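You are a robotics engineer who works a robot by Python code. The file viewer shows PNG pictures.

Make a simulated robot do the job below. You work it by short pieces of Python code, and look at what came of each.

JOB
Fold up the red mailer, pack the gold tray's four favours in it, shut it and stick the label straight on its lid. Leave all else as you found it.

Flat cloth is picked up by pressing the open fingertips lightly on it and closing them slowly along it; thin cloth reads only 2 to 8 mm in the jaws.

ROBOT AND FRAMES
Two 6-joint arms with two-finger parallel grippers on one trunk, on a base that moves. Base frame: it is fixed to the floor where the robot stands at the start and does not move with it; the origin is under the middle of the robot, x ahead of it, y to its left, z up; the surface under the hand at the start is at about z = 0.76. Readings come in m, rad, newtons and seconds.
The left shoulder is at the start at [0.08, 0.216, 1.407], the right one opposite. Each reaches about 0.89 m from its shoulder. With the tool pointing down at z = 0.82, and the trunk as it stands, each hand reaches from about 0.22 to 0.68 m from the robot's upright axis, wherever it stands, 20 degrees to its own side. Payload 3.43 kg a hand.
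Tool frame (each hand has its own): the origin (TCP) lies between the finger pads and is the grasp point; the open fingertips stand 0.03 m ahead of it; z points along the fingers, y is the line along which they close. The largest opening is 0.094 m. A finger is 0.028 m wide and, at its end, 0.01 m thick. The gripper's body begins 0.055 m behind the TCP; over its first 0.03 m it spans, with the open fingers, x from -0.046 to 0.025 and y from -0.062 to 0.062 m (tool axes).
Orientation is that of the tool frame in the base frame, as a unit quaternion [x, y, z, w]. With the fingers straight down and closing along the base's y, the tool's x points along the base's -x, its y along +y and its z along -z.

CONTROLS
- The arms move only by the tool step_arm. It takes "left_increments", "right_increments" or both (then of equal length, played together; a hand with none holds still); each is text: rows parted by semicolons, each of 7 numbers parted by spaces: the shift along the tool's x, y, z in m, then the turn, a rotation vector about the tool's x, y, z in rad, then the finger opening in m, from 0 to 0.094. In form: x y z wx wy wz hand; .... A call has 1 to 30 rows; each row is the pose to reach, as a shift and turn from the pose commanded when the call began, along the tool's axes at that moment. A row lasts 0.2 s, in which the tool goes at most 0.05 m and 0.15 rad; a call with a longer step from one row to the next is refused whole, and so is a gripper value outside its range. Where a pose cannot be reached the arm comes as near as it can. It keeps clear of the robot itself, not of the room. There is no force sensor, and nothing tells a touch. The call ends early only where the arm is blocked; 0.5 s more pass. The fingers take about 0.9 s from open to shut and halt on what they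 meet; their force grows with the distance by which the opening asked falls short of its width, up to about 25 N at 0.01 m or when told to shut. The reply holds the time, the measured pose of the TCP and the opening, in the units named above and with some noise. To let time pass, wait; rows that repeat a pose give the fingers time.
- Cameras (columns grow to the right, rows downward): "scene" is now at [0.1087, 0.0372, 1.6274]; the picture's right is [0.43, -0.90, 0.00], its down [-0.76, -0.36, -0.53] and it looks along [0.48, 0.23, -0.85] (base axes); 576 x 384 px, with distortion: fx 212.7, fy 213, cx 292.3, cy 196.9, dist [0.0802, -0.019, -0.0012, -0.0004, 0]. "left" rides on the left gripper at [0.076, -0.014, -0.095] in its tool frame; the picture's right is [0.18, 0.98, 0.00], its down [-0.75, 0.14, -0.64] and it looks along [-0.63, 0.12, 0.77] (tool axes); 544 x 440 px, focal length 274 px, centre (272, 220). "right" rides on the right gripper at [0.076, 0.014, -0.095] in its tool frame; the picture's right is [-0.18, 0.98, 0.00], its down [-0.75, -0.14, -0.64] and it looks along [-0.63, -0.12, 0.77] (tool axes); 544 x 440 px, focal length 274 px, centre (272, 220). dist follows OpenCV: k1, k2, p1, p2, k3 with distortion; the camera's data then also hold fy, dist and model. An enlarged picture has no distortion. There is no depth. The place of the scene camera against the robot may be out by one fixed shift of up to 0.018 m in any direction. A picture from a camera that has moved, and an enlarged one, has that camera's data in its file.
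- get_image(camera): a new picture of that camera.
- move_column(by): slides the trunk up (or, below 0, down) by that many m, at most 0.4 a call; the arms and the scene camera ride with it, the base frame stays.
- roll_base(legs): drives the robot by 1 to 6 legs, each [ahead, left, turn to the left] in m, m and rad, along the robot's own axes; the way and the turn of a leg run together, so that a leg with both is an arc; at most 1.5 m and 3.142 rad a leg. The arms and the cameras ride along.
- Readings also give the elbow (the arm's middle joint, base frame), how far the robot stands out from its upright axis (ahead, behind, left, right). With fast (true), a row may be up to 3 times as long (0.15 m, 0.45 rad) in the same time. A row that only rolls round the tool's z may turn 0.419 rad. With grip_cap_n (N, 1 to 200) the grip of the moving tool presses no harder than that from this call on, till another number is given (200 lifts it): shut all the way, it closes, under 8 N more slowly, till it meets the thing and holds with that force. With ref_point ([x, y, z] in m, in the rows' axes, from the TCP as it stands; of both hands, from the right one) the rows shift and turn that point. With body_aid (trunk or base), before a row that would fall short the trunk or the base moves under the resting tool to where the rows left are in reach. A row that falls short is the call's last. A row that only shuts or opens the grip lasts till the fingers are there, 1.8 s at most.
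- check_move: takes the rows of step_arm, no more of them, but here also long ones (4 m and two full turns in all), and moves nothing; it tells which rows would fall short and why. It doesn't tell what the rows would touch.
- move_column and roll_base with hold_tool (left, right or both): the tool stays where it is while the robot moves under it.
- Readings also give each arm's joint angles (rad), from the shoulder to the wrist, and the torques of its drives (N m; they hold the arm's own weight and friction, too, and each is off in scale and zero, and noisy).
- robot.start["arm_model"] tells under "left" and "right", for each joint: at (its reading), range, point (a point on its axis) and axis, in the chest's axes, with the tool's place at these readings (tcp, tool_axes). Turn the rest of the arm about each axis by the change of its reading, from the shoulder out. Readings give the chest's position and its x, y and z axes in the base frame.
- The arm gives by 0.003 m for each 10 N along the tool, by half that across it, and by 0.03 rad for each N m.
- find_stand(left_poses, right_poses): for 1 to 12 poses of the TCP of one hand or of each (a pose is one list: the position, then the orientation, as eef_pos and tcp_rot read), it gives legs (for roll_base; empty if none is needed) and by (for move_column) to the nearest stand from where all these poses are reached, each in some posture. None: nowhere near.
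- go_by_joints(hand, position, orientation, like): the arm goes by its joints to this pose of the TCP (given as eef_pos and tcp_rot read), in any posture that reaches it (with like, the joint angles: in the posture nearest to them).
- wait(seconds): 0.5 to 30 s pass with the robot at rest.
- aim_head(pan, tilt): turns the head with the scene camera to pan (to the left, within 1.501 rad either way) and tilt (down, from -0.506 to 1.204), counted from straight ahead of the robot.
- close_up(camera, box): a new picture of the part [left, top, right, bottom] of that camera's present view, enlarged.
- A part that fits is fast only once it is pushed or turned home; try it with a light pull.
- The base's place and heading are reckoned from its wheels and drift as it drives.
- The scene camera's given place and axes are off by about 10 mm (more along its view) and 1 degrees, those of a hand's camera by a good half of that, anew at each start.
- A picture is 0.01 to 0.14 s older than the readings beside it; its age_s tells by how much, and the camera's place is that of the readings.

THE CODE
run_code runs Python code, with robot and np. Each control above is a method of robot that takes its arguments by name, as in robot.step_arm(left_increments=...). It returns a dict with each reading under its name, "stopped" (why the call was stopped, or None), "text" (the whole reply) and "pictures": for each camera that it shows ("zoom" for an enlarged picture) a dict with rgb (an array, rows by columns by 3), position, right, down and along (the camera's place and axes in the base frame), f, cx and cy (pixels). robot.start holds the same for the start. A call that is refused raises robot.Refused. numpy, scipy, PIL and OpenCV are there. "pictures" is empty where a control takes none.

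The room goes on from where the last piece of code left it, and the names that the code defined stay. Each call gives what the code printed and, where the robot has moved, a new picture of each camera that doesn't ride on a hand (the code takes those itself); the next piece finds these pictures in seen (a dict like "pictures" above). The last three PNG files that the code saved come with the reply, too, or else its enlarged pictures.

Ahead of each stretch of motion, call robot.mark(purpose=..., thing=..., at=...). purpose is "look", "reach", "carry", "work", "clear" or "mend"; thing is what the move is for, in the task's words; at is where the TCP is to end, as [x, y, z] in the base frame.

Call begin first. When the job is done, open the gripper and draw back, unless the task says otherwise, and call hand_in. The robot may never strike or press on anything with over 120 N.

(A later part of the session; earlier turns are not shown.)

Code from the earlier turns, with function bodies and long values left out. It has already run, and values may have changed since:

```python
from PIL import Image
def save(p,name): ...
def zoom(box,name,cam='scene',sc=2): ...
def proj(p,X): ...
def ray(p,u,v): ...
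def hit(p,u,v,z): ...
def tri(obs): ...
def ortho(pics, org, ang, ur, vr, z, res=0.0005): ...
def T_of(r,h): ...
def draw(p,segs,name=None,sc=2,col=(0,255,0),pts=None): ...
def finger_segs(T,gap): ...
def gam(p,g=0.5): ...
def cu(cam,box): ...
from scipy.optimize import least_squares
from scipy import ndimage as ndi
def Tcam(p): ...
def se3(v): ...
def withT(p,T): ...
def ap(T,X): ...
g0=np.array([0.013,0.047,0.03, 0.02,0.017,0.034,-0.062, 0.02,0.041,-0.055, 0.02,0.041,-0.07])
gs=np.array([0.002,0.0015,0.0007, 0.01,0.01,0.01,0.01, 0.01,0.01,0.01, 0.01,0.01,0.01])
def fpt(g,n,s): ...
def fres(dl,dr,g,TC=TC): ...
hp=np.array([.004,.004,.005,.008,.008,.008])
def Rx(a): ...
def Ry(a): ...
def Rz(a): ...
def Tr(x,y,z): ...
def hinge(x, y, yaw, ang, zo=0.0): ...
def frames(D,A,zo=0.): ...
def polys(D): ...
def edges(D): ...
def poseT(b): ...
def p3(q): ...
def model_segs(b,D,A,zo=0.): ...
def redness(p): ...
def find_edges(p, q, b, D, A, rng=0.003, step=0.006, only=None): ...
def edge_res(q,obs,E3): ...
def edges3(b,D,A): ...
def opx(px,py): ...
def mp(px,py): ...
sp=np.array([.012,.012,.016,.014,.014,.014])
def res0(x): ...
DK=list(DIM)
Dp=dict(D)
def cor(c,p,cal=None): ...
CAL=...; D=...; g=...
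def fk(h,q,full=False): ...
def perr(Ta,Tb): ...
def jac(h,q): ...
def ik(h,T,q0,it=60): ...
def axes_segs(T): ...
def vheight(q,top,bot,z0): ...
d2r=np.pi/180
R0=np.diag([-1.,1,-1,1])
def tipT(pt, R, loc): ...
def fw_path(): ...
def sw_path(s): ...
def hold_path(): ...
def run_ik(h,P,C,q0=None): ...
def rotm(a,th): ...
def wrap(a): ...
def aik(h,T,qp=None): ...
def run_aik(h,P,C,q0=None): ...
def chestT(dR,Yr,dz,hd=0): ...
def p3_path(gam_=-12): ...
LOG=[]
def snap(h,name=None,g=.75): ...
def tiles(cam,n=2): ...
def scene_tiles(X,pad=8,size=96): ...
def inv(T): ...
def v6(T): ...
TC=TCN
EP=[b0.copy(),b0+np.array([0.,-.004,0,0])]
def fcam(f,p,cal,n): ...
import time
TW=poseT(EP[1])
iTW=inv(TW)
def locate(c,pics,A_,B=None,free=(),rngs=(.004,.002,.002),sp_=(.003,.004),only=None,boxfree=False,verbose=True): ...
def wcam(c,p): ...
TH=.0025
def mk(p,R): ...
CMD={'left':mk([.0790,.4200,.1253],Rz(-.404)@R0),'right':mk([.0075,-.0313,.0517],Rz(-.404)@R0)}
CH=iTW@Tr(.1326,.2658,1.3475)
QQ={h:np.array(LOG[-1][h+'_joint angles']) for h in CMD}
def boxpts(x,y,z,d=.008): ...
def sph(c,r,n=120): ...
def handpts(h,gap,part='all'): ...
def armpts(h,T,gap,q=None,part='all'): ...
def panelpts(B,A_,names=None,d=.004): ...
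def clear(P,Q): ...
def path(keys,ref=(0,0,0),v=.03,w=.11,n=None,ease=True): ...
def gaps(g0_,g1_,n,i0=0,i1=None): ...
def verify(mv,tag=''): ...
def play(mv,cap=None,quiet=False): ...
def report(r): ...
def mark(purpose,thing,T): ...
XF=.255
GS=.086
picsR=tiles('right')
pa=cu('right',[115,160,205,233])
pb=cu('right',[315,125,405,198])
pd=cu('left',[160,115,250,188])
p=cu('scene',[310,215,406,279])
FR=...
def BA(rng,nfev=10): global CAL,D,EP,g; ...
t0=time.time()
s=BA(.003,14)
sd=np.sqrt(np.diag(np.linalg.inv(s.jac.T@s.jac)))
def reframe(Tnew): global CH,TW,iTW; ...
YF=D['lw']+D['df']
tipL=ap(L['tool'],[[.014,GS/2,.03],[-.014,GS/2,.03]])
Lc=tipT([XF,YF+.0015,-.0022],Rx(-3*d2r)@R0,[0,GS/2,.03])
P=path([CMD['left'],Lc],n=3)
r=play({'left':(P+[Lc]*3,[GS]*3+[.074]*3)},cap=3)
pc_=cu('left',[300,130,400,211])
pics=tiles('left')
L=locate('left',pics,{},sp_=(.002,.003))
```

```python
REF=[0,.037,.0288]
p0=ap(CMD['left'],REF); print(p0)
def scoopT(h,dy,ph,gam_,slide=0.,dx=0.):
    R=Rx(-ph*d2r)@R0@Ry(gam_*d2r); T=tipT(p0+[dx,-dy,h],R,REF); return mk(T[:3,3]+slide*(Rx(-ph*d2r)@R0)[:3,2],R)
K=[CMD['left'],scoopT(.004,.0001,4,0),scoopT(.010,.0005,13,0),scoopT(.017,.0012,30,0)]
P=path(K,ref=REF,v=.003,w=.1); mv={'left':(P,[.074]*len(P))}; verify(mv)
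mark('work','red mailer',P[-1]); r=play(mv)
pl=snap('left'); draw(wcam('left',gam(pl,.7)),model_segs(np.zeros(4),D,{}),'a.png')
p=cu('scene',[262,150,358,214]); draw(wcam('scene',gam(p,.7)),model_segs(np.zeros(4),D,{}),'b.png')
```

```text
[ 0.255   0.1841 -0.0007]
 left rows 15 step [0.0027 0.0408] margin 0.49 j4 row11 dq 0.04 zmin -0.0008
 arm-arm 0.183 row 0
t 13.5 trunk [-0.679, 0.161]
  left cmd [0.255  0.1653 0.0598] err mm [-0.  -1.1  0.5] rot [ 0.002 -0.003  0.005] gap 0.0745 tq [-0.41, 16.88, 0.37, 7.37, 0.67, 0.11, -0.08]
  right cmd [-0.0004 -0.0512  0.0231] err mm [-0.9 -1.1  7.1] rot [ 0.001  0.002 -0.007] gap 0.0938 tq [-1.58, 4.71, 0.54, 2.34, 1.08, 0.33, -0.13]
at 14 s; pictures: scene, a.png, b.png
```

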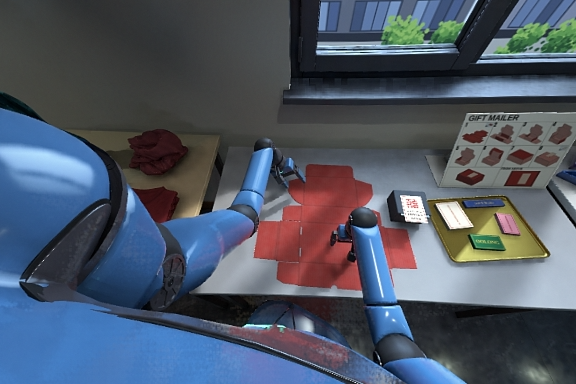

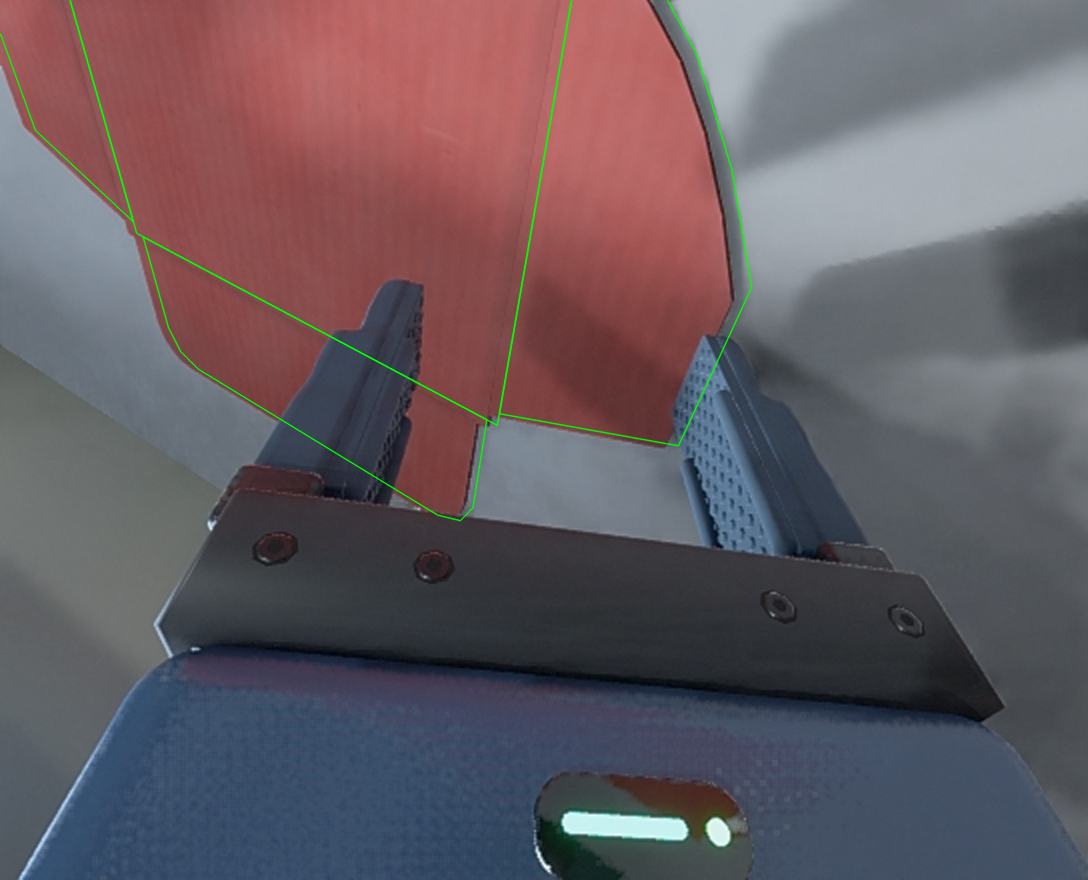

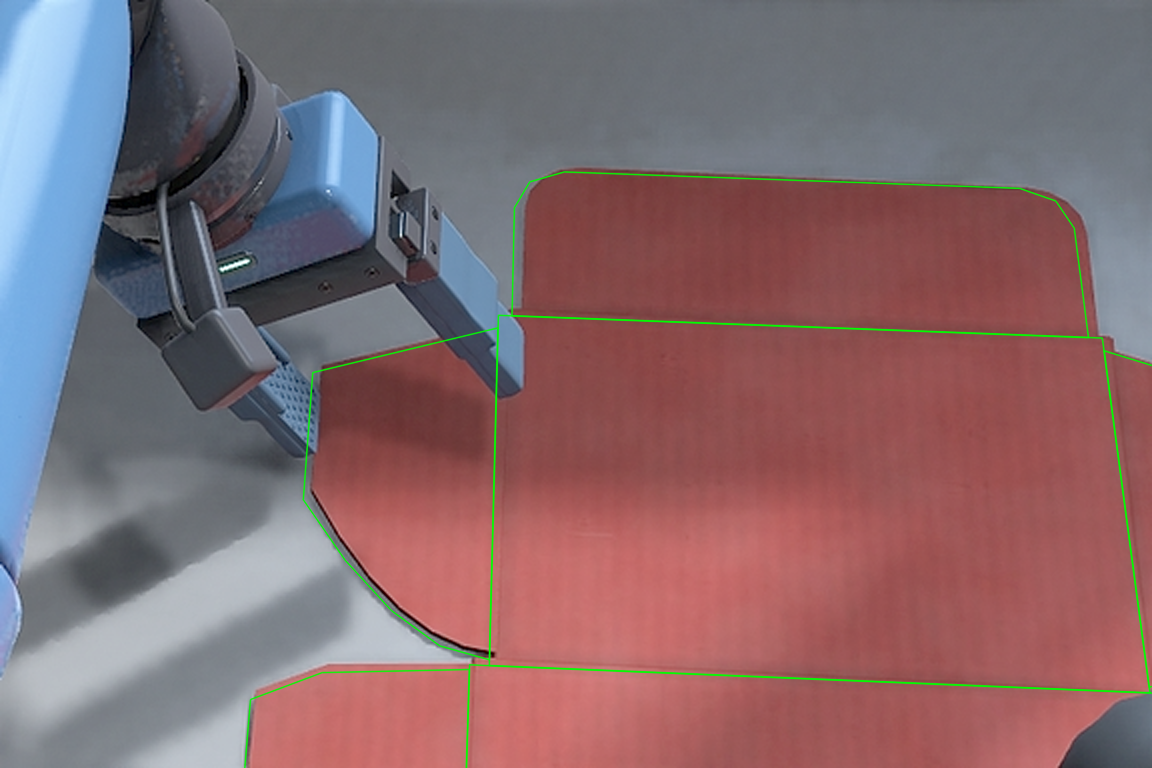

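```python
def locate2(frames_,A_,B,free=(),rngs=(.005,.003,.002),only=None,boxfree=True,sig={'left':(.0008,.002),'right':(.0008,.002),'scene':(.0008,.0015)},verbose=True,asig=.3):
    B0=np.array(B,float); B=B0.copy(); A0=dict(A_); A_=dict(A_); nf=len(frames_); N=np.zeros((nf,6))
    def cam(c,p,n): return withT(p,iTW@Tcam(p)@se3(n)@se3(CAL[c]))
    for rng in rngs:
        obs=[[find_edges(p,cam(c,p,n),B,D,A_,rng=rng,step=.004,only=only) for p in ps] for (c,ps),n in zip(frames_,N)]
        def un(x):
            a=dict(A_); a.update(zip(free,x[6*nf+3:])); return x[:6*nf].reshape(nf,6),a,B0+np.array([x[6*nf],x[6*nf+1],0,x[6*nf+2]])
        def res(x):
            N_,a,b=un(x); E3=edges3(b,D,a); o=np.concatenate([edge_res(cam(c,p,n),ob,E3)/.7 for (c,ps),n,obb in zip(frames_,N_,obs) for p,ob in zip(ps,obb)]); o=np.sign(o)*np.sqrt(np.log1p(o**2))
            return np.r_[o,np.ravel([n/np.repeat(sig[c],3) for (c,ps),n in zip(frames_,N_)]),x[6*nf:6*nf+3]/(np.array([.01,.01,.05]) if boxfree else 1e-6),(x[6*nf+3:]-np.array([A0.get(k,0) for k in free]))/asig]
        s=least_squares(res,np.r_[N.ravel(),(B-B0)[[0,1,3]],[A_.get(k,0) for k in free]],x_scale='jac',max_nfev=20); N,A_,B=un(s.x)
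    n=[sum(len(o) for o in ob) for ob in obs]; sd=np.sqrt(np.diag(np.linalg.inv(s.jac.T@s.jac)))
    if verbose: print('n',n,'med',round(float(np.median(np.abs(s.fun[:sum(n)]))),2),'B',B,{k:(round(A_[k]/d2r,1),round(sd[6*nf+3+i]/d2r,1)) for i,k in enumerate(free)}); print(N)
    out=dict(A=A_,B=B)
    for (c,ps),n_ in zip(frames_,N):
        out[c]=(lambda p,c=c,n_=n_:cam(c,p,n_))
        if c!='scene': out[c+'_tool']=iTW@Tcam(ps[0])@se3(n_)@inv(TC[c])
    return out
def allviews(B,A_,cams=('scene','left','right')):
    return [(c,scene_tiles(ap(TW,np.vstack(model_segs(B,D,A_)))) if c=='scene' else tiles(c)) for c in cams]
BX=np.zeros(4); AA={}
V=allviews(BX,AA); S=locate2(V,AA,[0,0,0,-.012],free=('DL','LID','B'))
print(perr(CMD['left'],S['left_tool']),perr(CMD['right'],S['right_tool']))
pc_=cu('left',[290,130,400,219]); draw(S['left'](gam(pc_,.6)),model_segs(S['B'],D,S['A']),'a.png')
```

```text
n [1001, 176, 77] med 0.15 B [ 0.0014  0.0003  0.     -0.0113] {'DL': (np.float64(-0.0), np.float64(0.1)), 'LID': (np.float64(-0.1), np.float64(0.1)), 'B': (np.float64(0.1), np.float64(0.1))}
[[-0.      0.0002  0.0002  0.0004 -0.0005 -0.0005]
 [ 0.0001 -0.0003  0.     -0.0024  0.0045  0.0045]
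 [ 0.0001  0.0005 -0.0001  0.0007 -0.0027 -0.0003]]
[ 0.0012  0.0004 -0.0008  0.0061 -0.0037  0.0032] [ 0.0002  0.0012  0.0075  0.0005  0.0035 -0.0068]
at 14 s; pictures: a.png
```

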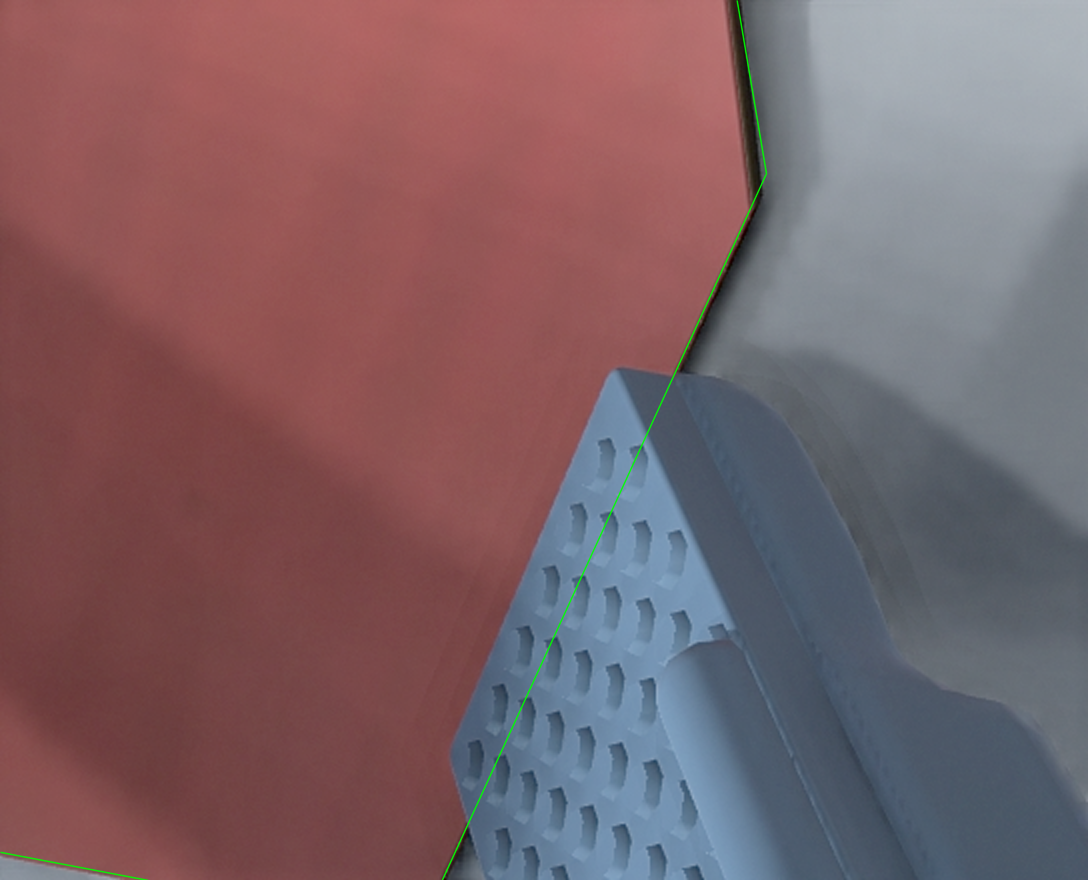

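```python
BX=S['B']; TBX=poseT(BX)
CMD['left']=mk(CMD['left'][:3,3]+np.array([.0004,0,-.0002]),se3(np.r_[0,0,0,.003,-.003,0])@CMD['left'])
XF=.252
Lc=TBX@tipT([XF,YF+.0015,-.0032],Rx(-2.8*d2r)@R0,[0,GS/2,.03])
Lm=Tr(0,.002,.008)@Lc
P=path([CMD['left'],Lm,Lc],v=.008,w=.1,ref=[0,GS/2,.03]); 
Hd=Tr(0,0,-.003)@CMD['right']
mv={'left':(P+[Lc],[GS]*(len(P)+1)),'right':(path([CMD['right'],Hd],n=3),[.094]*3)}; verify(mv)
mark('mend','red mailer',Lc); r=play(mv)
r=play({'left':([Lc]*2,[.066]*2)},cap=2.5)
pc_=cu('left',[300,130,400,211]); Image.fromarray(gam(pc_,.6)['rgb']).resize((1088,880)).save('a.png')
```

```text
left rows 9 step [0.0057 0.1084] margin 0.48 j4 row2 dq 0.11 zmin -0.0037
 right rows 3 step [0.0011 0.    ] margin 0.41 j4 row0 dq 0.02 zmin -0.0108
 arm-arm 0.182 row 7
t 15.6 trunk [-0.679, 0.161]
  left cmd [0.2551 0.146  0.0289] err mm [ 0.2 -1.4  0.4] rot [0.    0.002 0.004] gap 0.0865 tq [0.14, 17.77, 0.17, 7.08, 0.1, 0.02, -0.05]
  right cmd [-0.0004 -0.0512  0.0201] err mm [-0.8 -1.2 10.1] rot [ 0.001  0.002 -0.007] gap 0.0938 tq [-0.76, 3.66, 0.24, 0.84, 0.31, 0.39, -0.13]
t 21.0 trunk [-0.679, 0.161]
  left cmd [0.2551 0.146  0.0289] err mm [0.7 0.4 0.6] rot [0.    0.002 0.002] gap 0.0777 tq [-2.03, 17.87, 0.05, 7.09, 1.06, 0.08, 0.04]
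  right cmd [-0.0004 -0.0512  0.0201] err mm [ 0.3 -1.1 10. ] rot [ 0.001  0.002 -0.007] gap 0.0938 tq [-1.19, 3.73, 0.37, 0.63, 0.58, 0.46, -0.19]
at 21 s; pictures: scene, a.png
```

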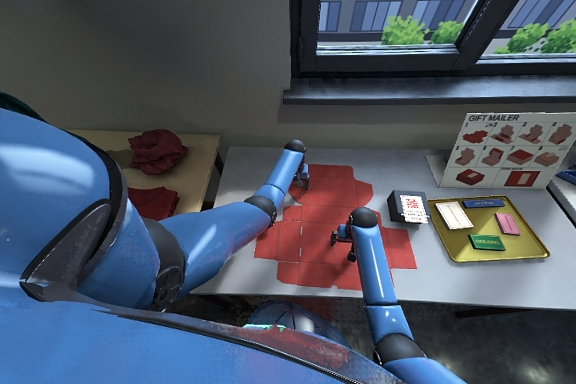

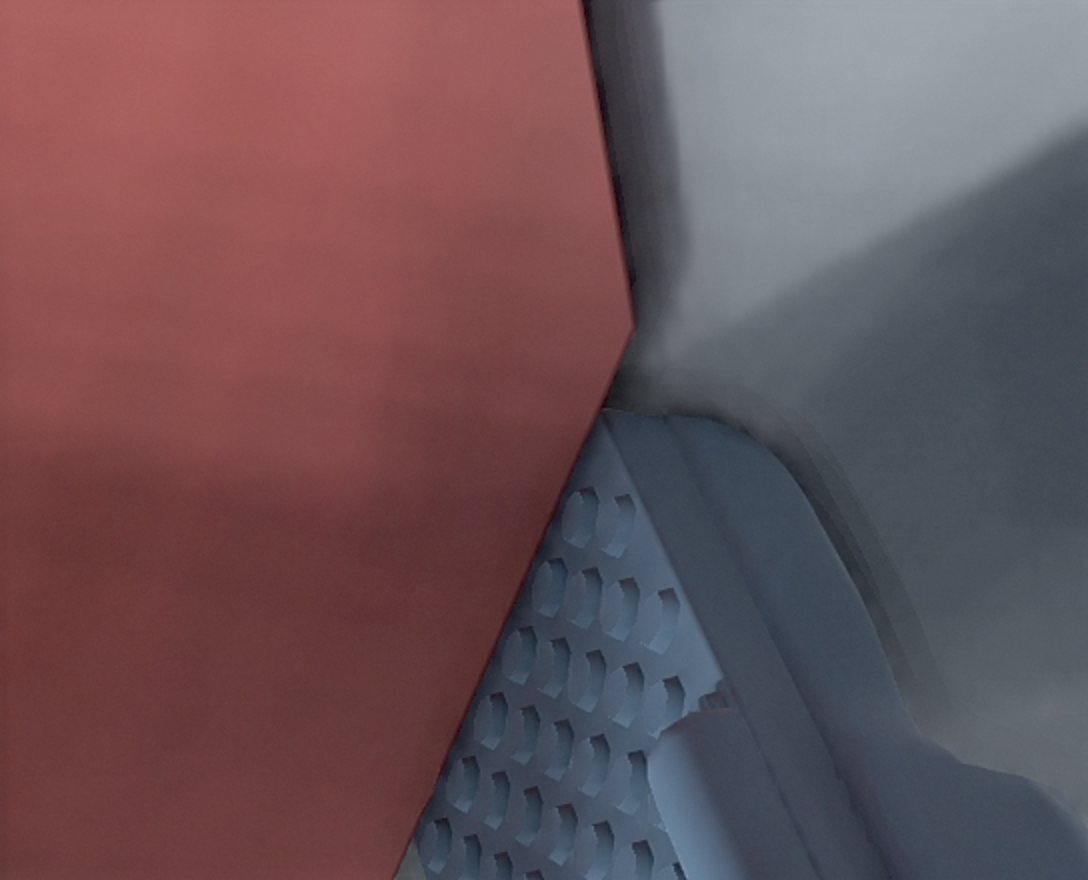

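```python
P=path([CMD['left'],Tr(0,0,.0065)@CMD['left']],n=3)
mark('work','red mailer',P[-1]); r=play({'left':(P,[.066]*3)})
pc_=cu('left',[300,130,400,211])
V=allviews(BX,AA,('scene','left')); S=locate2(V,{'DL':.04},BX,free=('DL','LID','B'))
Image.fromarray(gam(pc_,.6)['rgb']).resize((1088,880)).save('a.png')
```

```text
t 23.0 trunk [-0.679, 0.161]
  left cmd [0.2551 0.146  0.0354] err mm [-1.1 -2.4 -0.3] rot [-0.005 -0.003  0.002] gap 0.0659 tq [-0.3, 17.46, 0.06, 7.2, -0.03, -0.1, 0.0]
  right cmd [-0.0004 -0.0512  0.0201] err mm [ 0.3 -1.1  9.9] rot [-0.001  0.005 -0.005] gap 0.0938 tq [-0.67, 3.16, -0.14, 0.02, 0.43, 0.49, -0.21]
n [901, 60] med 0.13 B [ 0.001  -0.0007  0.     -0.014 ] {'DL': (np.float64(0.9), np.float64(0.3)), 'LID': (np.float64(-0.0), np.float64(0.1)), 'B': (np.float64(-0.0), np.float64(0.1))}
[[ 0.0003  0.0005 -0.0002  0.      0.0001  0.0001]
 [ 0.0002  0.0008 -0.0001 -0.0003 -0.0003  0.0007]]
at 23 s; pictures: scene, a.png
```

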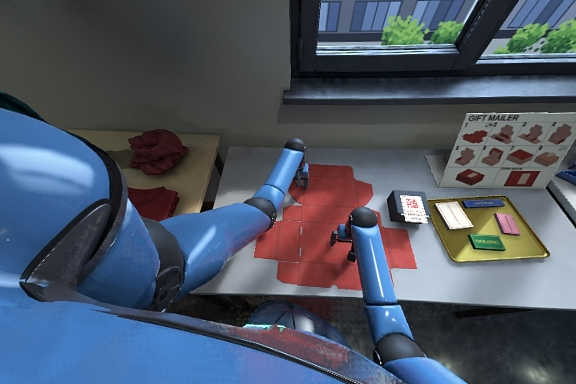

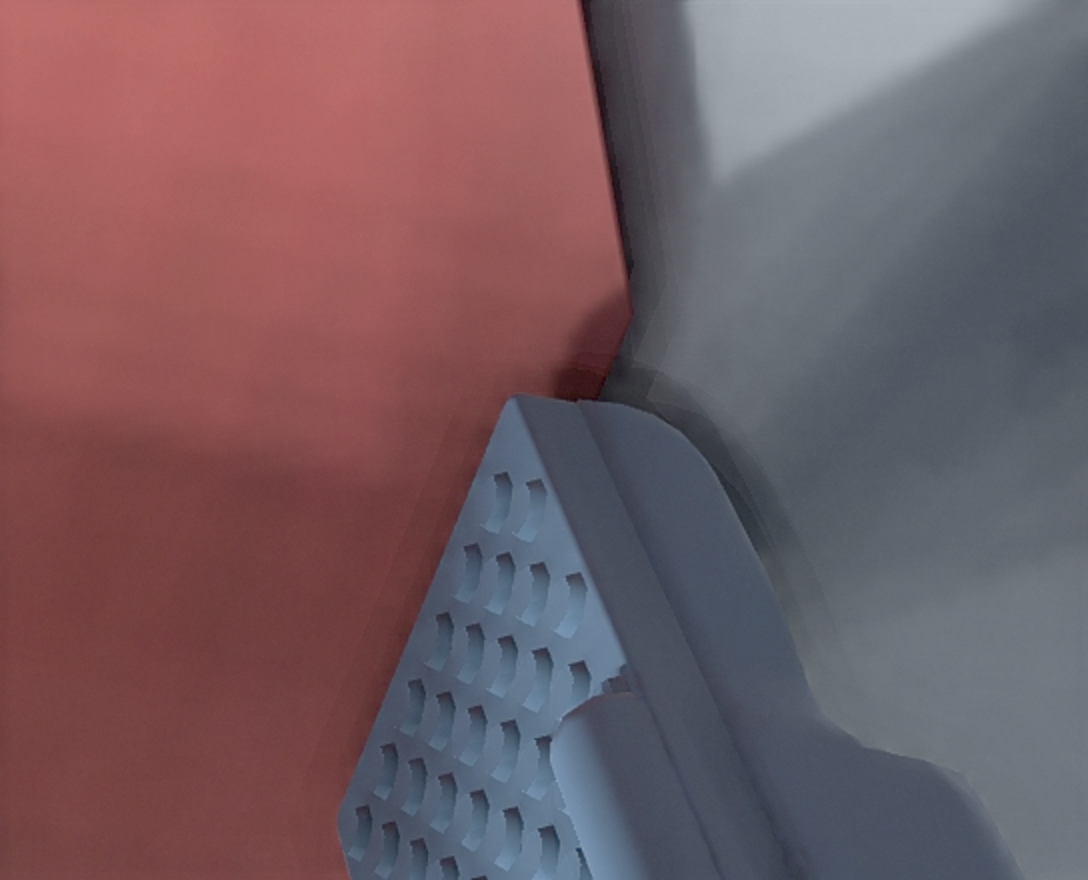

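```python
BX=S['B']; TBX=poseT(BX)
pe=[cu('scene',[x,262,x+96,326]) for x in(200,290,380)]
im=ortho([S['scene'](p) for p in pe],[0,0],0,[-.4,.4],[-.25,-.1],-TH,res=.0006); Image.fromarray(im).save('a.png')
gimg=im.astype(float).mean(2); pts=[]
for c in range(20,im.shape[1]-20,20):
    col=ndi.gaussian_filter1d(gimg[:,c-5:c+5].mean(1),1); d=np.diff(col); seg=d[125:185]; j=125+np.argmin(seg)
    pts.append((.4-c*.0006,-.1-(j+.5)*.0006,seg.min()))
pts=np.array(pts); print(np.round(pts[::4],4))
print('chest in W',v6(CH))
def front_path(y=-.065,a_end=115):
    K=[]
    for a,r_,t,lean in((-14,.062,42,15),(0,.062,42,15),(30,.062,40,15),(60,.06,36,15),(90,.058,32,15),(a_end,.058,30,15)):
        R=Rx(lean*d2r)@Ry(-t*d2r)@R0
        n=np.array([-np.sin(a*d2r),0,-np.cos(a*d2r)])
        K.append(tipT(np.array([-D['a']-r_*np.cos(a*d2r),y,r_*np.sin(a*d2r)])+n*TH,R,[-.014,0,.03]))
    return K
K=[TBX@k for k in front_path()]
Q,M=run_aik('right',K,CH,QQ['right']); print(Q,M.min(1))
def rows(h,P,G): 
    iC=inv(CMD[h]); return '; '.join(' '.join('%.5f'%x for x in np.r_[v6(iC@T),g_]) for T,g_ in zip(P,G))
Kc=[Tr(-.05,0,.1)@CMD['right'],Tr(0,0,.1)@K[0]]+K
print(robot.check_move(right_increments=rows('right',Kc,[0]*len(Kc)))['text'])
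```

```text
[[  0.388   -0.1945 -20.9685]
 [  0.34    -0.1939 -17.2038]
 [  0.292   -0.1927 -11.8258]
 [  0.244   -0.1921 -15.8551]
 [  0.196   -0.1909 -20.0963]
 [  0.148   -0.1897 -19.0996]
 [  0.1     -0.1873 -15.5776]
 [  0.052   -0.1879 -23.0293]
 [  0.004   -0.1867 -23.1198]
 [ -0.044   -0.1843 -22.2615]
 [ -0.092   -0.1837 -16.9651]
 [ -0.14    -0.1975 -16.5378]
 [ -0.188   -0.1933 -27.9278]
 [ -0.236   -0.1819 -26.7593]
 [ -0.284   -0.1807 -28.0176]
 [ -0.332   -0.1783 -22.7024]
 [ -0.38    -0.1789 -21.4337]]
chest in W [-0.4197  0.1372  0.5839  0.      0.     -0.4045]
[[-0.3101 -0.5971  0.      1.8949  0.4438 -0.6079 -0.2552]
 [-0.3085 -0.6183  0.      1.9537  0.4235 -0.6426 -0.2307]
 [-0.3053 -0.6129  0.      2.0719  0.3618 -0.7924 -0.1555]
 [-0.3064 -0.5268  0.      2.1332  0.3113 -1.0006 -0.0853]
 [-0.3112 -0.4039  0.      2.113   0.2874 -1.1671 -0.0435]
 [-0.3165 -0.3135  0.      2.0491  0.2803 -1.2259 -0.0296]] [0.5549 0.5336 0.4937 0.4325 0.4526 0.5165]
every row is in reach
at 23 s; pictures: scene, a.png
```

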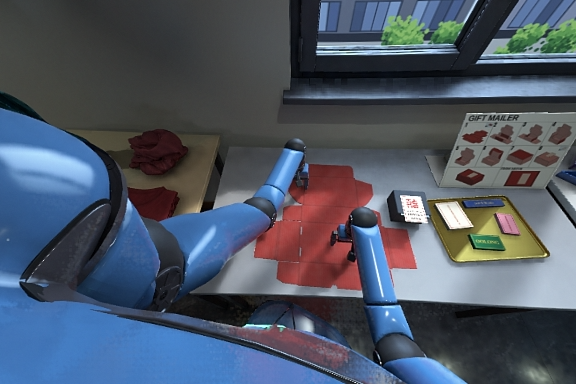

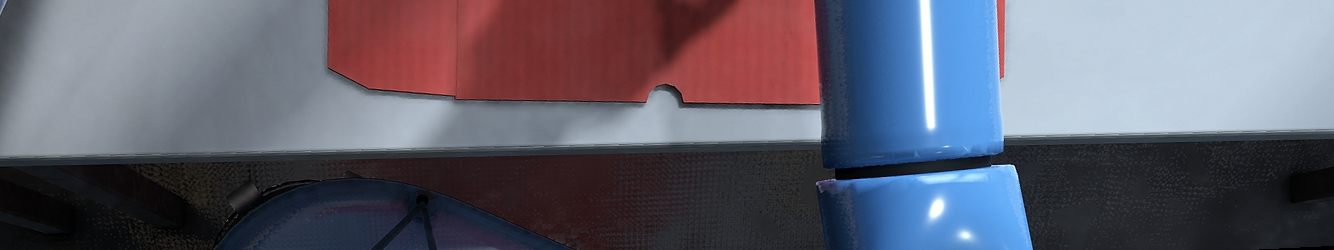

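```python
Lup=tipT([.2,.12,.05],R0,[0,0,.03])
P=path([CMD['left'],Tr(-.005,0,.02)@CMD['left'],Lup],v=.025); Hh=Tr(0,0,.0064)@CMD['right']
mark('clear','red mailer',Lup)
r=play({'left':(P,gaps(.066,.094,len(P))),'right':(path([CMD['right'],Hh],n=3),[.094]*3)},cap=200)
def odo(r): x,y,t=r['robot x, y, heading']; return Tr(x,y,0)@Rz(t)
def roll(legs,hold=None):
    global CH
    r0=LOG[-1]; kw=dict(legs=legs); 
    if hold: kw['hold_tool']=hold
    r=robot.roll_base(**kw); LOG.append(r); M=iTW@odo(r)@inv(odo(r0))@TW
    CH=M@CH
    for h in CMD:
        if not(hold in(h,'both')): CMD[h]=M@CMD[h]
        QQ[h]=np.array(r[h+'_joint angles'])
    if r['stopped']: print('STOPPED',r['stopped'])
    report(r); return r,M
mark('carry','red mailer',Tr(-.135,0,0)@CMD['right'])
r,M=roll([[-.1253,-.067,.035]])
Bp=M@TBX; Bp=np.array([Bp[0,3],Bp[1,3],0,np.arctan2(Bp[1,0],Bp[0,0])]); print(Bp)
p=cu('scene',[215,150,425,290]); draw(wcam('scene',gam(p,.8)),model_segs(Bp,D,{}),'a.png')
```

```text
t 24.5 trunk [-0.679, 0.161]
  left cmd [0.2  0.12 0.08] err mm [-0.1 -2.9  0.3] rot [-0.002  0.002  0.   ] gap 0.0934 tq [0.68, 16.29, 0.07, 7.24, 0.1, -0.09, -0.07]
  right cmd [-0.0004 -0.0512  0.0265] err mm [ 0.2 -1.   3.8] rot [ 0.     0.    -0.007] gap 0.0938 tq [-0.33, 7.12, 0.51, 6.49, 0.11, 0.08, -0.25]
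t 26.2 trunk [-0.679, 0.161]
  left cmd [0.0592 0.1293 0.08  ] err mm [ 1.  -4.1 -0.7] rot [-0.002  0.     0.001] gap 0.0934 tq [0.11, 15.62, -0.03, 7.66, 0.0, -0.03, -0.04]
  right cmd [-0.1356 -0.0483  0.0265] err mm [-2.5 -2.7  4.9] rot [0.001 0.002 0.004] gap 0.0938 tq [-0.59, 7.22, 0.27, 6.29, 0.07, 0.2, 0.08]
[-0.1359  0.0023  0.      0.018 ]
at 26 s; pictures: scene, a.png
```

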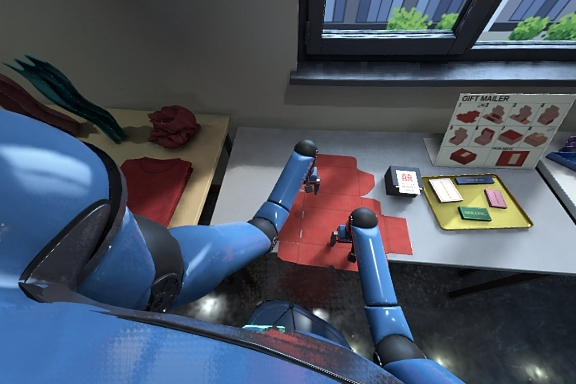

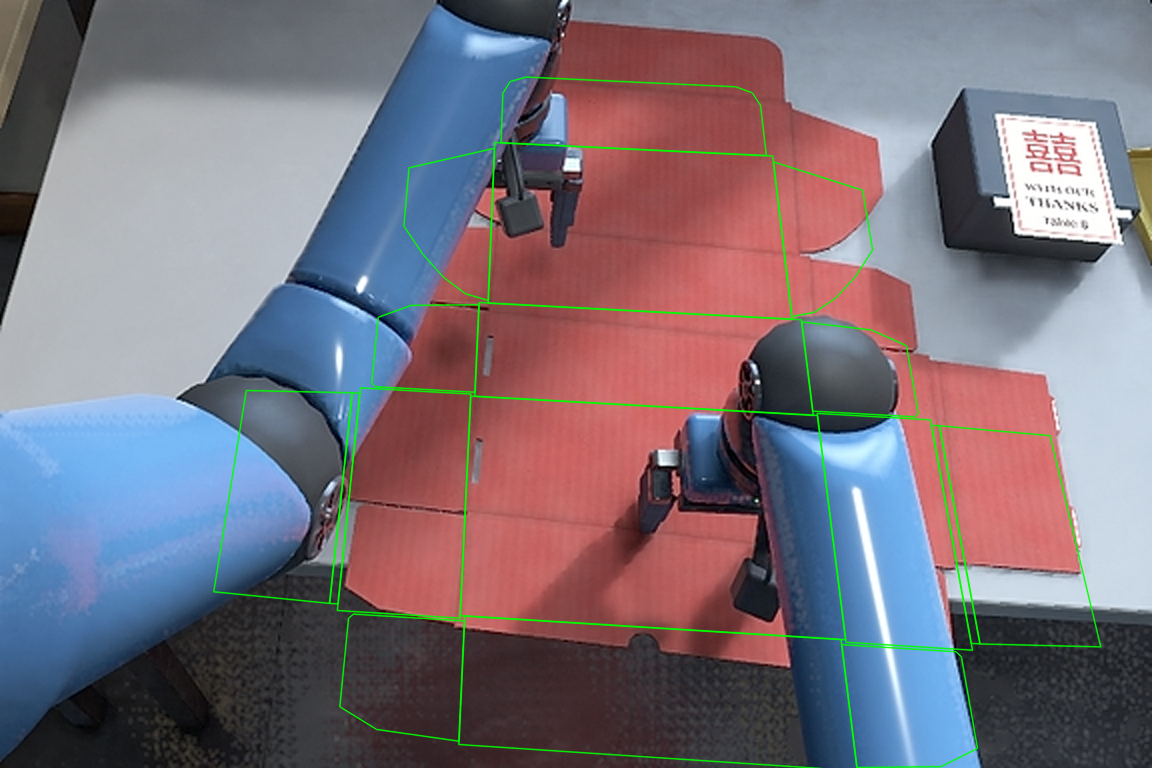

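```python
V=allviews(np.array([-.065,0,0,0]),{})
best=None
for x in(-.068,-.062):
    for t in(-.01,.005):
        S=locate2(V[:1],{},[x,.0,0,t],rngs=(.007,.004))
S=locate2(V,{},S['B'],free=('F',))
BX=S['B']; TBX=poseT(BX)
for h in CMD: print(h,perr(CMD[h],S[h+'_tool']))
draw(S['scene'](gam(p,.8)),model_segs(BX,D,{})+[[[-.186-.0215*y,y,-TH] for y in(-.4,.4)]],'a.png')
```

```text
n [574] med 0.16 B [-0.0695  0.0002  0.     -0.0389] {}
[[ 0.      0.0002  0.0004  0.0001  0.0002 -0.0001]]
n [573] med 0.16 B [-0.0695  0.0002  0.     -0.0389] {}
[[ 0.      0.0002  0.0004  0.0002  0.0002 -0.0002]]
n [574] med 0.16 B [-0.0695  0.0002  0.     -0.0389] {}
[[ 0.      0.0002  0.0004  0.0001  0.0002 -0.0002]]
n [574] med 0.16 B [-0.0695  0.0002  0.     -0.0388] {}
[[ 0.      0.0002  0.0004  0.0001  0.0002 -0.0002]]
n [586, 169, 105] med 0.17 B [-0.0691  0.0004  0.     -0.039 ] {'F': (np.float64(0.0), np.float64(0.2))}
[[-0.0002 -0.0002  0.0008  0.0001  0.0002 -0.    ]
 [ 0.0001 -0.0005 -0.0003  0.0006  0.0012 -0.0007]
 [-0.0002 -0.0003  0.0004  0.0025 -0.0006  0.0005]]
left [ 0.0005 -0.0021  0.0002 -0.0036  0.0041 -0.0018]
right [-0.0024 -0.0013  0.004   0.0006  0.0063  0.003 ]
at 26 s; pictures: a.png
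```

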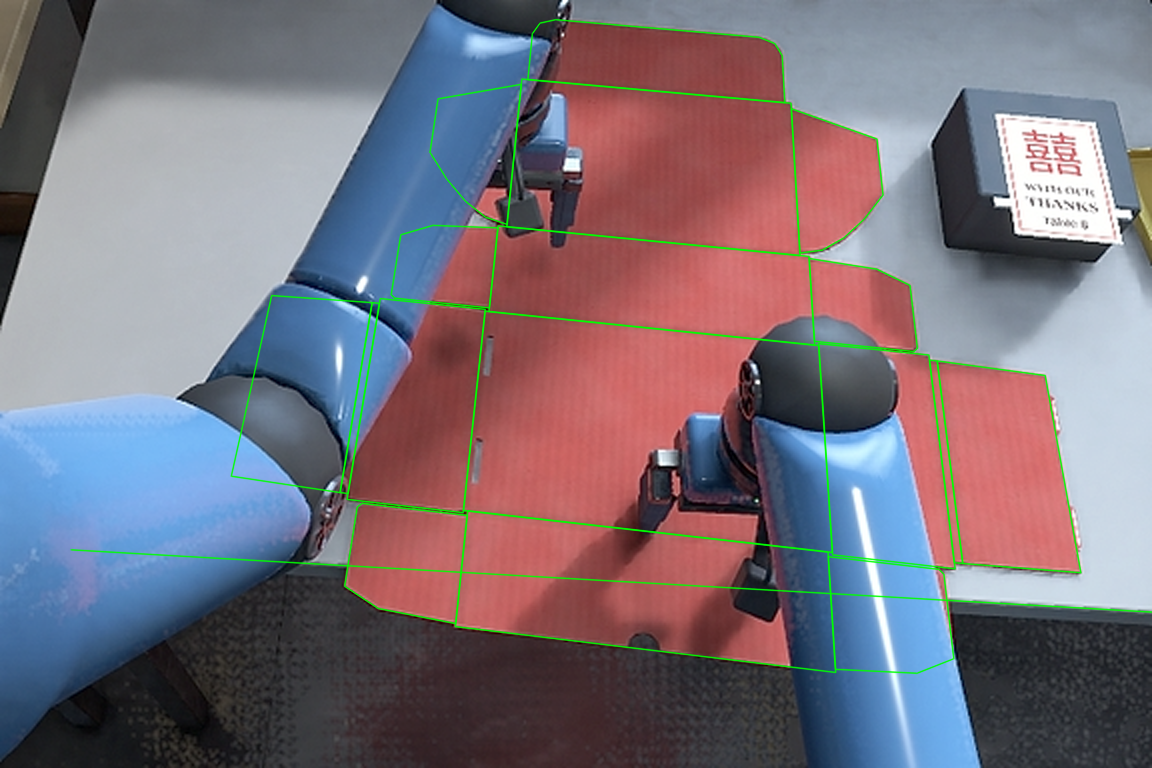

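```python
CMD['left']=Tr(.0005,-.0025,0)@CMD['left']; CMD['right']=Tr(-.0024,-.0015,.0003)@CMD['right']
HL=TBX@tipT([.118,.045,-.006],Ry(-1*d2r)@R0,[0,0,.03])
PLh=path([CMD['left'],Tr(0,0,.018)@HL,HL],v=.014)
TT=50; RT=Ry(-TT*d2r)@R0; YR=-.07
def under(a,hx,R_,ins=.025,t=TT,y=YR):
    # closed fingers push a panel (hinge at hx, free edge R_ toward the robot) to the angle a
    Rr_=Ry(-t*d2r)@R0; e=np.array([-np.cos(a*d2r),0,np.sin(a*d2r)]); n=np.array([-np.sin(a*d2r),0,-np.cos(a*d2r)]); c=np.array([hx,y,-TH/2])+n*TH/2
    if a<=90-t: return TBX@tipT(c+R_*e,Rr_,[-.014,0,.03-ins])
    return TBX@tipT(c+(R_-ins)*e,Rr_,[-.014,0,.03])
RB=2*D['a']+D['h']
U0=under(0,D['a'],RB); 
K=[CMD['right'],Tr(-.01,0,.02)@CMD['right'],TBX@tipT([-.16,YR,.035],Ry(-35*d2r)@R0,[0,0,.03]),TBX@tipT([-.182,YR,-.005],RT,[-.014,0,.03]),Tr(-.01,0,-.012)@U0,Tr(0,0,-.004)@U0]
P1=path(K,ref=[0,0,.03],v=.028)
G1=gaps(.094,0,len(P1),1,8)
mv={'left':(PLh,[.094]*len(PLh)),'right':(P1,G1)}; verify(mv)
pp=np.vstack(list(panelpts(BX,{}).values())); print([round(clear(armpts('right',T,g_),pp),3) for T,g_ in zip(P1,G1)])
K2=[P1[-1]]+[under(a,D['a'],RB) for a in(2,10,20,30,40,50)]; P2=path(K2,ref=[-.014,0,.01],v=.022)
Q,M=run_aik('right',P2,CH,QQ['right']); print(M.min(0))
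Ql=run_aik('left',[HL],CH,QQ['left'])[0][0]
for a in(40,50,55,60):
    Tt=TBX@Tr(D['a'],0,-TH/2)@Ry(a*d2r)@Tr(-D['a'],0,TH/2)@inv(TBX)
    pp=ap(Tt,np.vstack(list(panelpts(BX,{},['base','F','EFL','EFR','OL','IL','OR','IR']).values()))); Tq=under(a,D['a'],RB)
    print(a,clear(armpts('left',HL,.094,Ql),pp),clear(armpts('left',HL,.094,Ql),armpts('right',Tq,0,run_aik('right',[Tq],CH,Q[-1])[0][0])))
```

```text
left rows 11 step [0.0144 0.012 ] margin 0.27 j4 row0 dq 0.04 zmin -0.0062
 right rows 13 step [0.0281 0.1277] margin 0.32 j4 row1 dq 0.24 zmin -0.0516
 arm-arm 0.115 row 1
[0.014, 0.021, 0.024, 0.027, 0.029, 0.029, 0.029, 0.028, 0.023, 0.019, 0.021, 0.018, 0.005]
[1.2131 0.6601 0.3518 2.3649 0.918  2.3534]
40 0.0225220745643107 0.12516113425645425
50 0.022440463764320764 0.11019611828034458
55 0.010707477017146977 0.10431452252654076
60 0.001036946468949105 0.09960228906370126
at 26 s; pictures: none, as the robot has not moved
```

```python
mark('reach','red mailer',P1[-1]); r=play(mv)
mark('work','red mailer',P2[-1]); r=play({'right':(P2,[0]*len(P2))})
def tiltB(B,a): return poseT(B)@Tr(D['a'],0,-TH/2)@Ry(a)@Tr(-D['a'],0,TH/2)
p=cu('scene',[215,150,425,290]); draw(wcam('scene',gam(p,.8)),model_segs(tiltB(BX,50*d2r),D,{'B':50*d2r},-TH/2),'a.png')
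draw(wcam('left',gam(snap('left'),.8)),model_segs(tiltB(BX,50*d2r),D,{'B':50*d2r},-TH/2),'b.png')
```

```text
t 29.8 trunk [-0.679, 0.161]
  left cmd [0.0501 0.0408 0.024 ] err mm [ 1.3 -2.2  5.4] rot [0.001 0.003 0.005] gap 0.0935 tq [0.22, 11.71, 0.01, 3.42, -0.19, 0.53, -0.09]
  right cmd [-0.2469 -0.0627 -0.014 ] err mm [ 0.6 -1.7  3.7] rot [-0.003  0.006  0.005] gap 0.0001 tq [-0.02, 1.88, 0.38, 11.36, -0.39, 0.67, -0.06]
t 32.8 trunk [-0.679, 0.161]
  left cmd [0.0501 0.0408 0.024 ] err mm [ 3.4 -2.5  5.8] rot [0.001 0.003 0.005] gap 0.0935 tq [-0.14, 11.34, 0.05, 3.1, -0.12, 0.31, -0.3]
  right cmd [-0.1639 -0.066   0.1741] err mm [ 1.1 -0.1  2.4] rot [-0.003  0.006  0.005] gap 0.0001 tq [0.12, 5.29, 0.44, 12.0, -0.42, 0.83, 0.11]
at 33 s; pictures: scene, a.png, b.png
```

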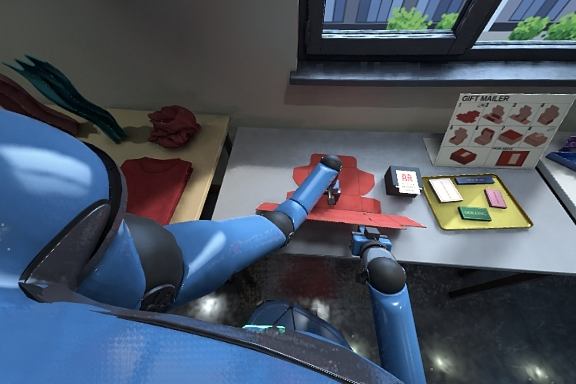

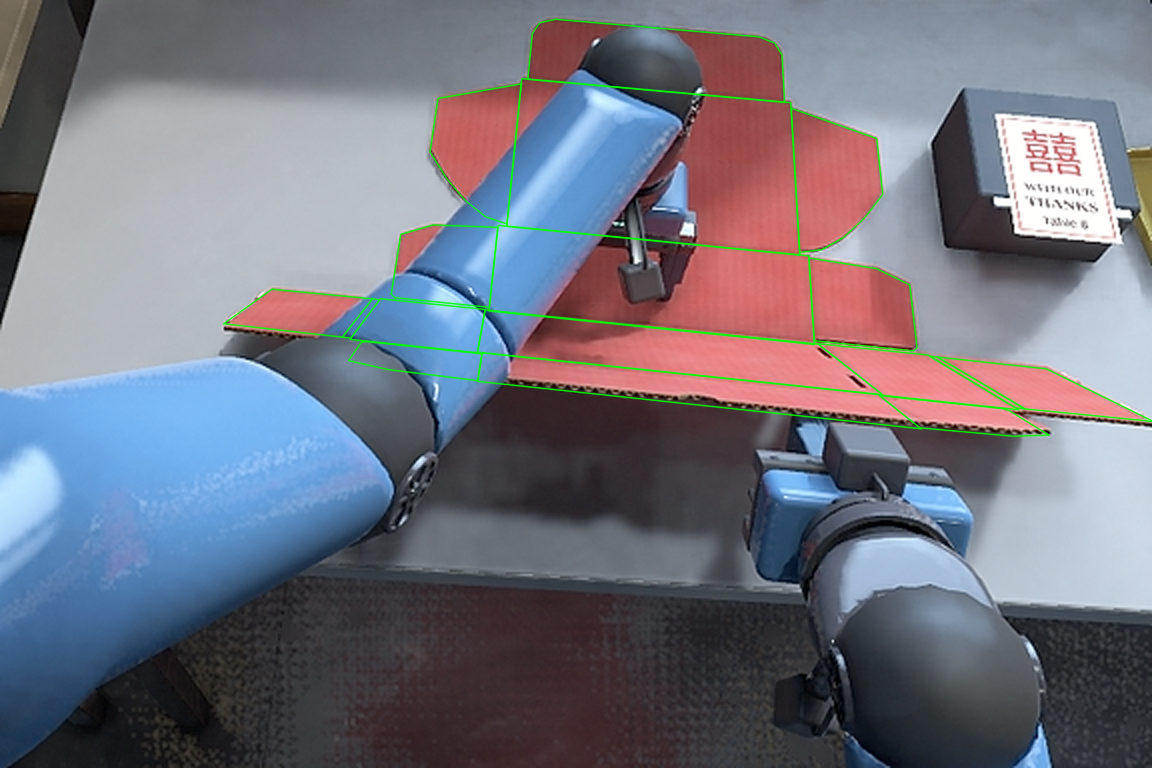

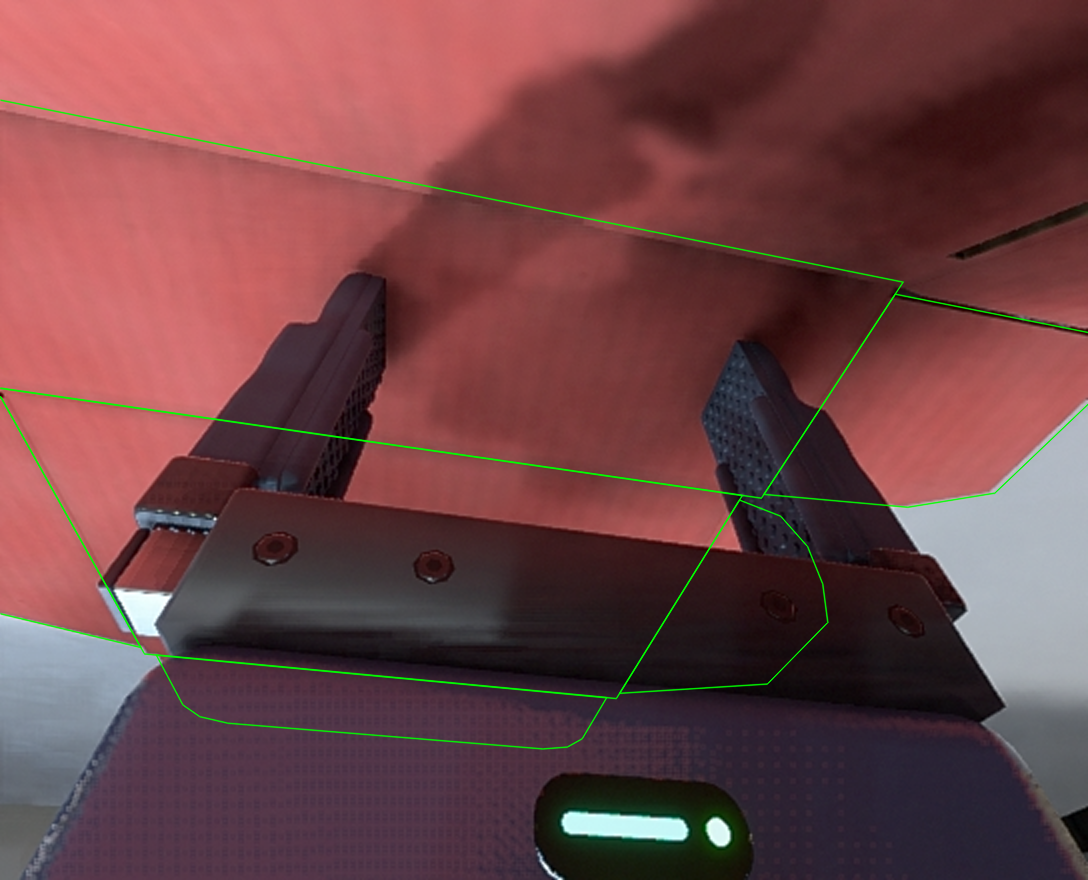

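```python
ZO=-TH/2
_frames=frames
def frames(D,A,zo=None):
    F=_frames(D,A,ZO if zo is None else zo)
    if A.get('root'):
        M=inv(F['B'])@_frames(D,{},0)['B']; F={k:M@v for k,v in F.items()}
    return F
def model_segs(b,D,A,zo=None):
    F=frames(D,A,zo); T=poseT(b) if len(np.shape(b))==1 else b
    return [ap(T@F[n],p3(Q+Q[:1])) for n,Q in polys(D).items()]
AA={'root':1,'B':50*d2r,'F':3*d2r}
V=allviews(BX,AA,('scene','left')); S=locate2(V,AA,BX,free=('B','F','OL','OR','IL','IR','EFR'),rngs=(.008,.005,.003))
draw(S['scene'](gam(p,.8)),model_segs(S['B'],D,S['A']),'a.png')
```

```text
n [64, 6] med 0.2 B [-0.061  -0.0026  0.     -0.0339] {'B': (np.float64(52.5), np.float64(1.1)), 'F': (np.float64(3.0), np.float64(17.2)), 'OL': (np.float64(0.0), np.float64(17.2)), 'OR': (np.float64(0.0), np.float64(17.2)), 'IL': (np.float64(0.0), np.float64(17.2)), 'IR': (np.float64(0.0), np.float64(17.2)), 'EFR': (np.float64(0.0), np.float64(17.2))}
[[-0.     -0.0006 -0.0001  0.0019  0.0005 -0.0004]
 [ 0.0001 -0.0006 -0.0001  0.0009  0.0002 -0.0001]]
at 33 s; pictures: a.png
```

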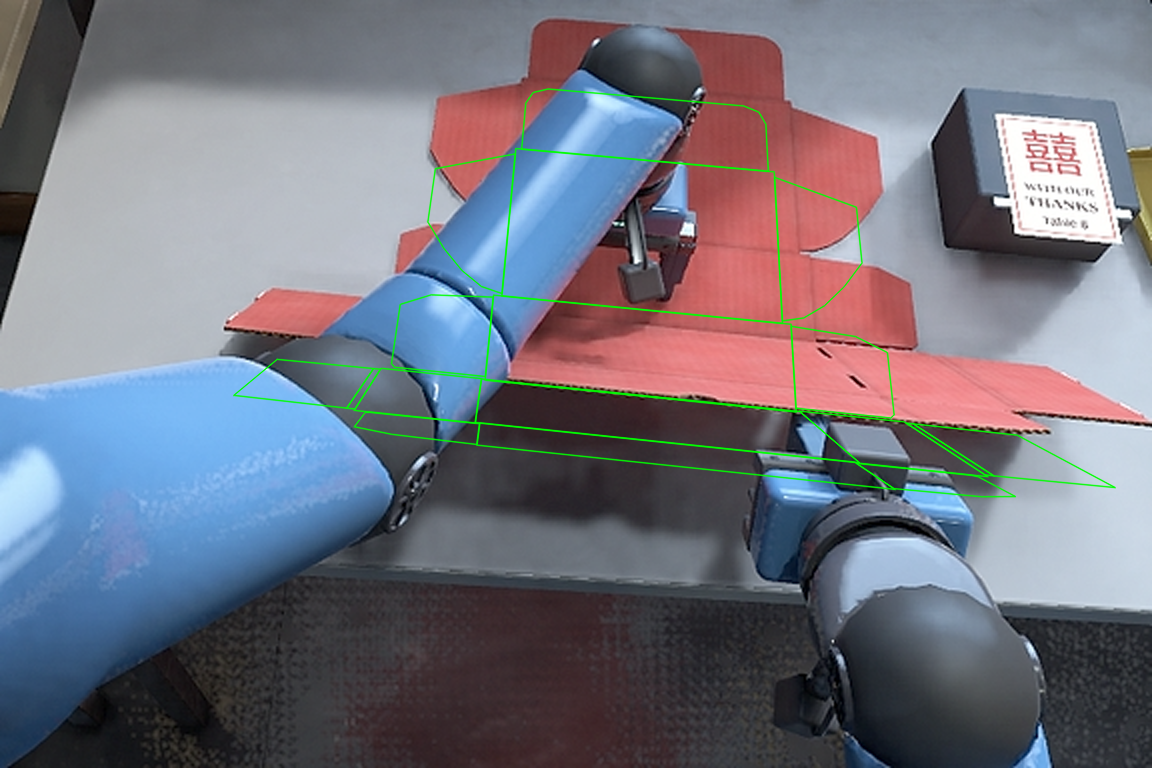

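```python
def frames(D,A,zo=None):
    F=_frames(D,A,ZO if zo is None else zo)
    if A.get('root'):
        M=_frames(D,{},0)['B']@inv(F['B']); F={k:M@v for k,v in F.items()}
    return F
V=allviews(BX,AA,('scene','left')); S=locate2(V,AA,BX,free=('B','F','OL','OR','IL','IR','EFR'),rngs=(.008,.005,.003))
draw(S['scene'](gam(p,.8)),model_segs(S['B'],D,S['A']),'a.png')
```

```text
n [865, 107] med 0.16 B [-0.067  -0.0004  0.     -0.0365] {'B': (np.float64(48.8), np.float64(0.0)), 'F': (np.float64(5.1), np.float64(0.1)), 'OL': (np.float64(0.2), np.float64(0.1)), 'OR': (np.float64(0.2), np.float64(0.1)), 'IL': (np.float64(0.1), np.float64(0.2)), 'IR': (np.float64(-0.0), np.float64(0.2)), 'EFR': (np.float64(0.5), np.float64(0.1))}
[[-0.0006  0.001   0.0013  0.0018  0.0009 -0.0008]
 [-0.0006  0.0007 -0.0007 -0.0028  0.0023  0.0005]]
at 33 s; pictures: a.png
```

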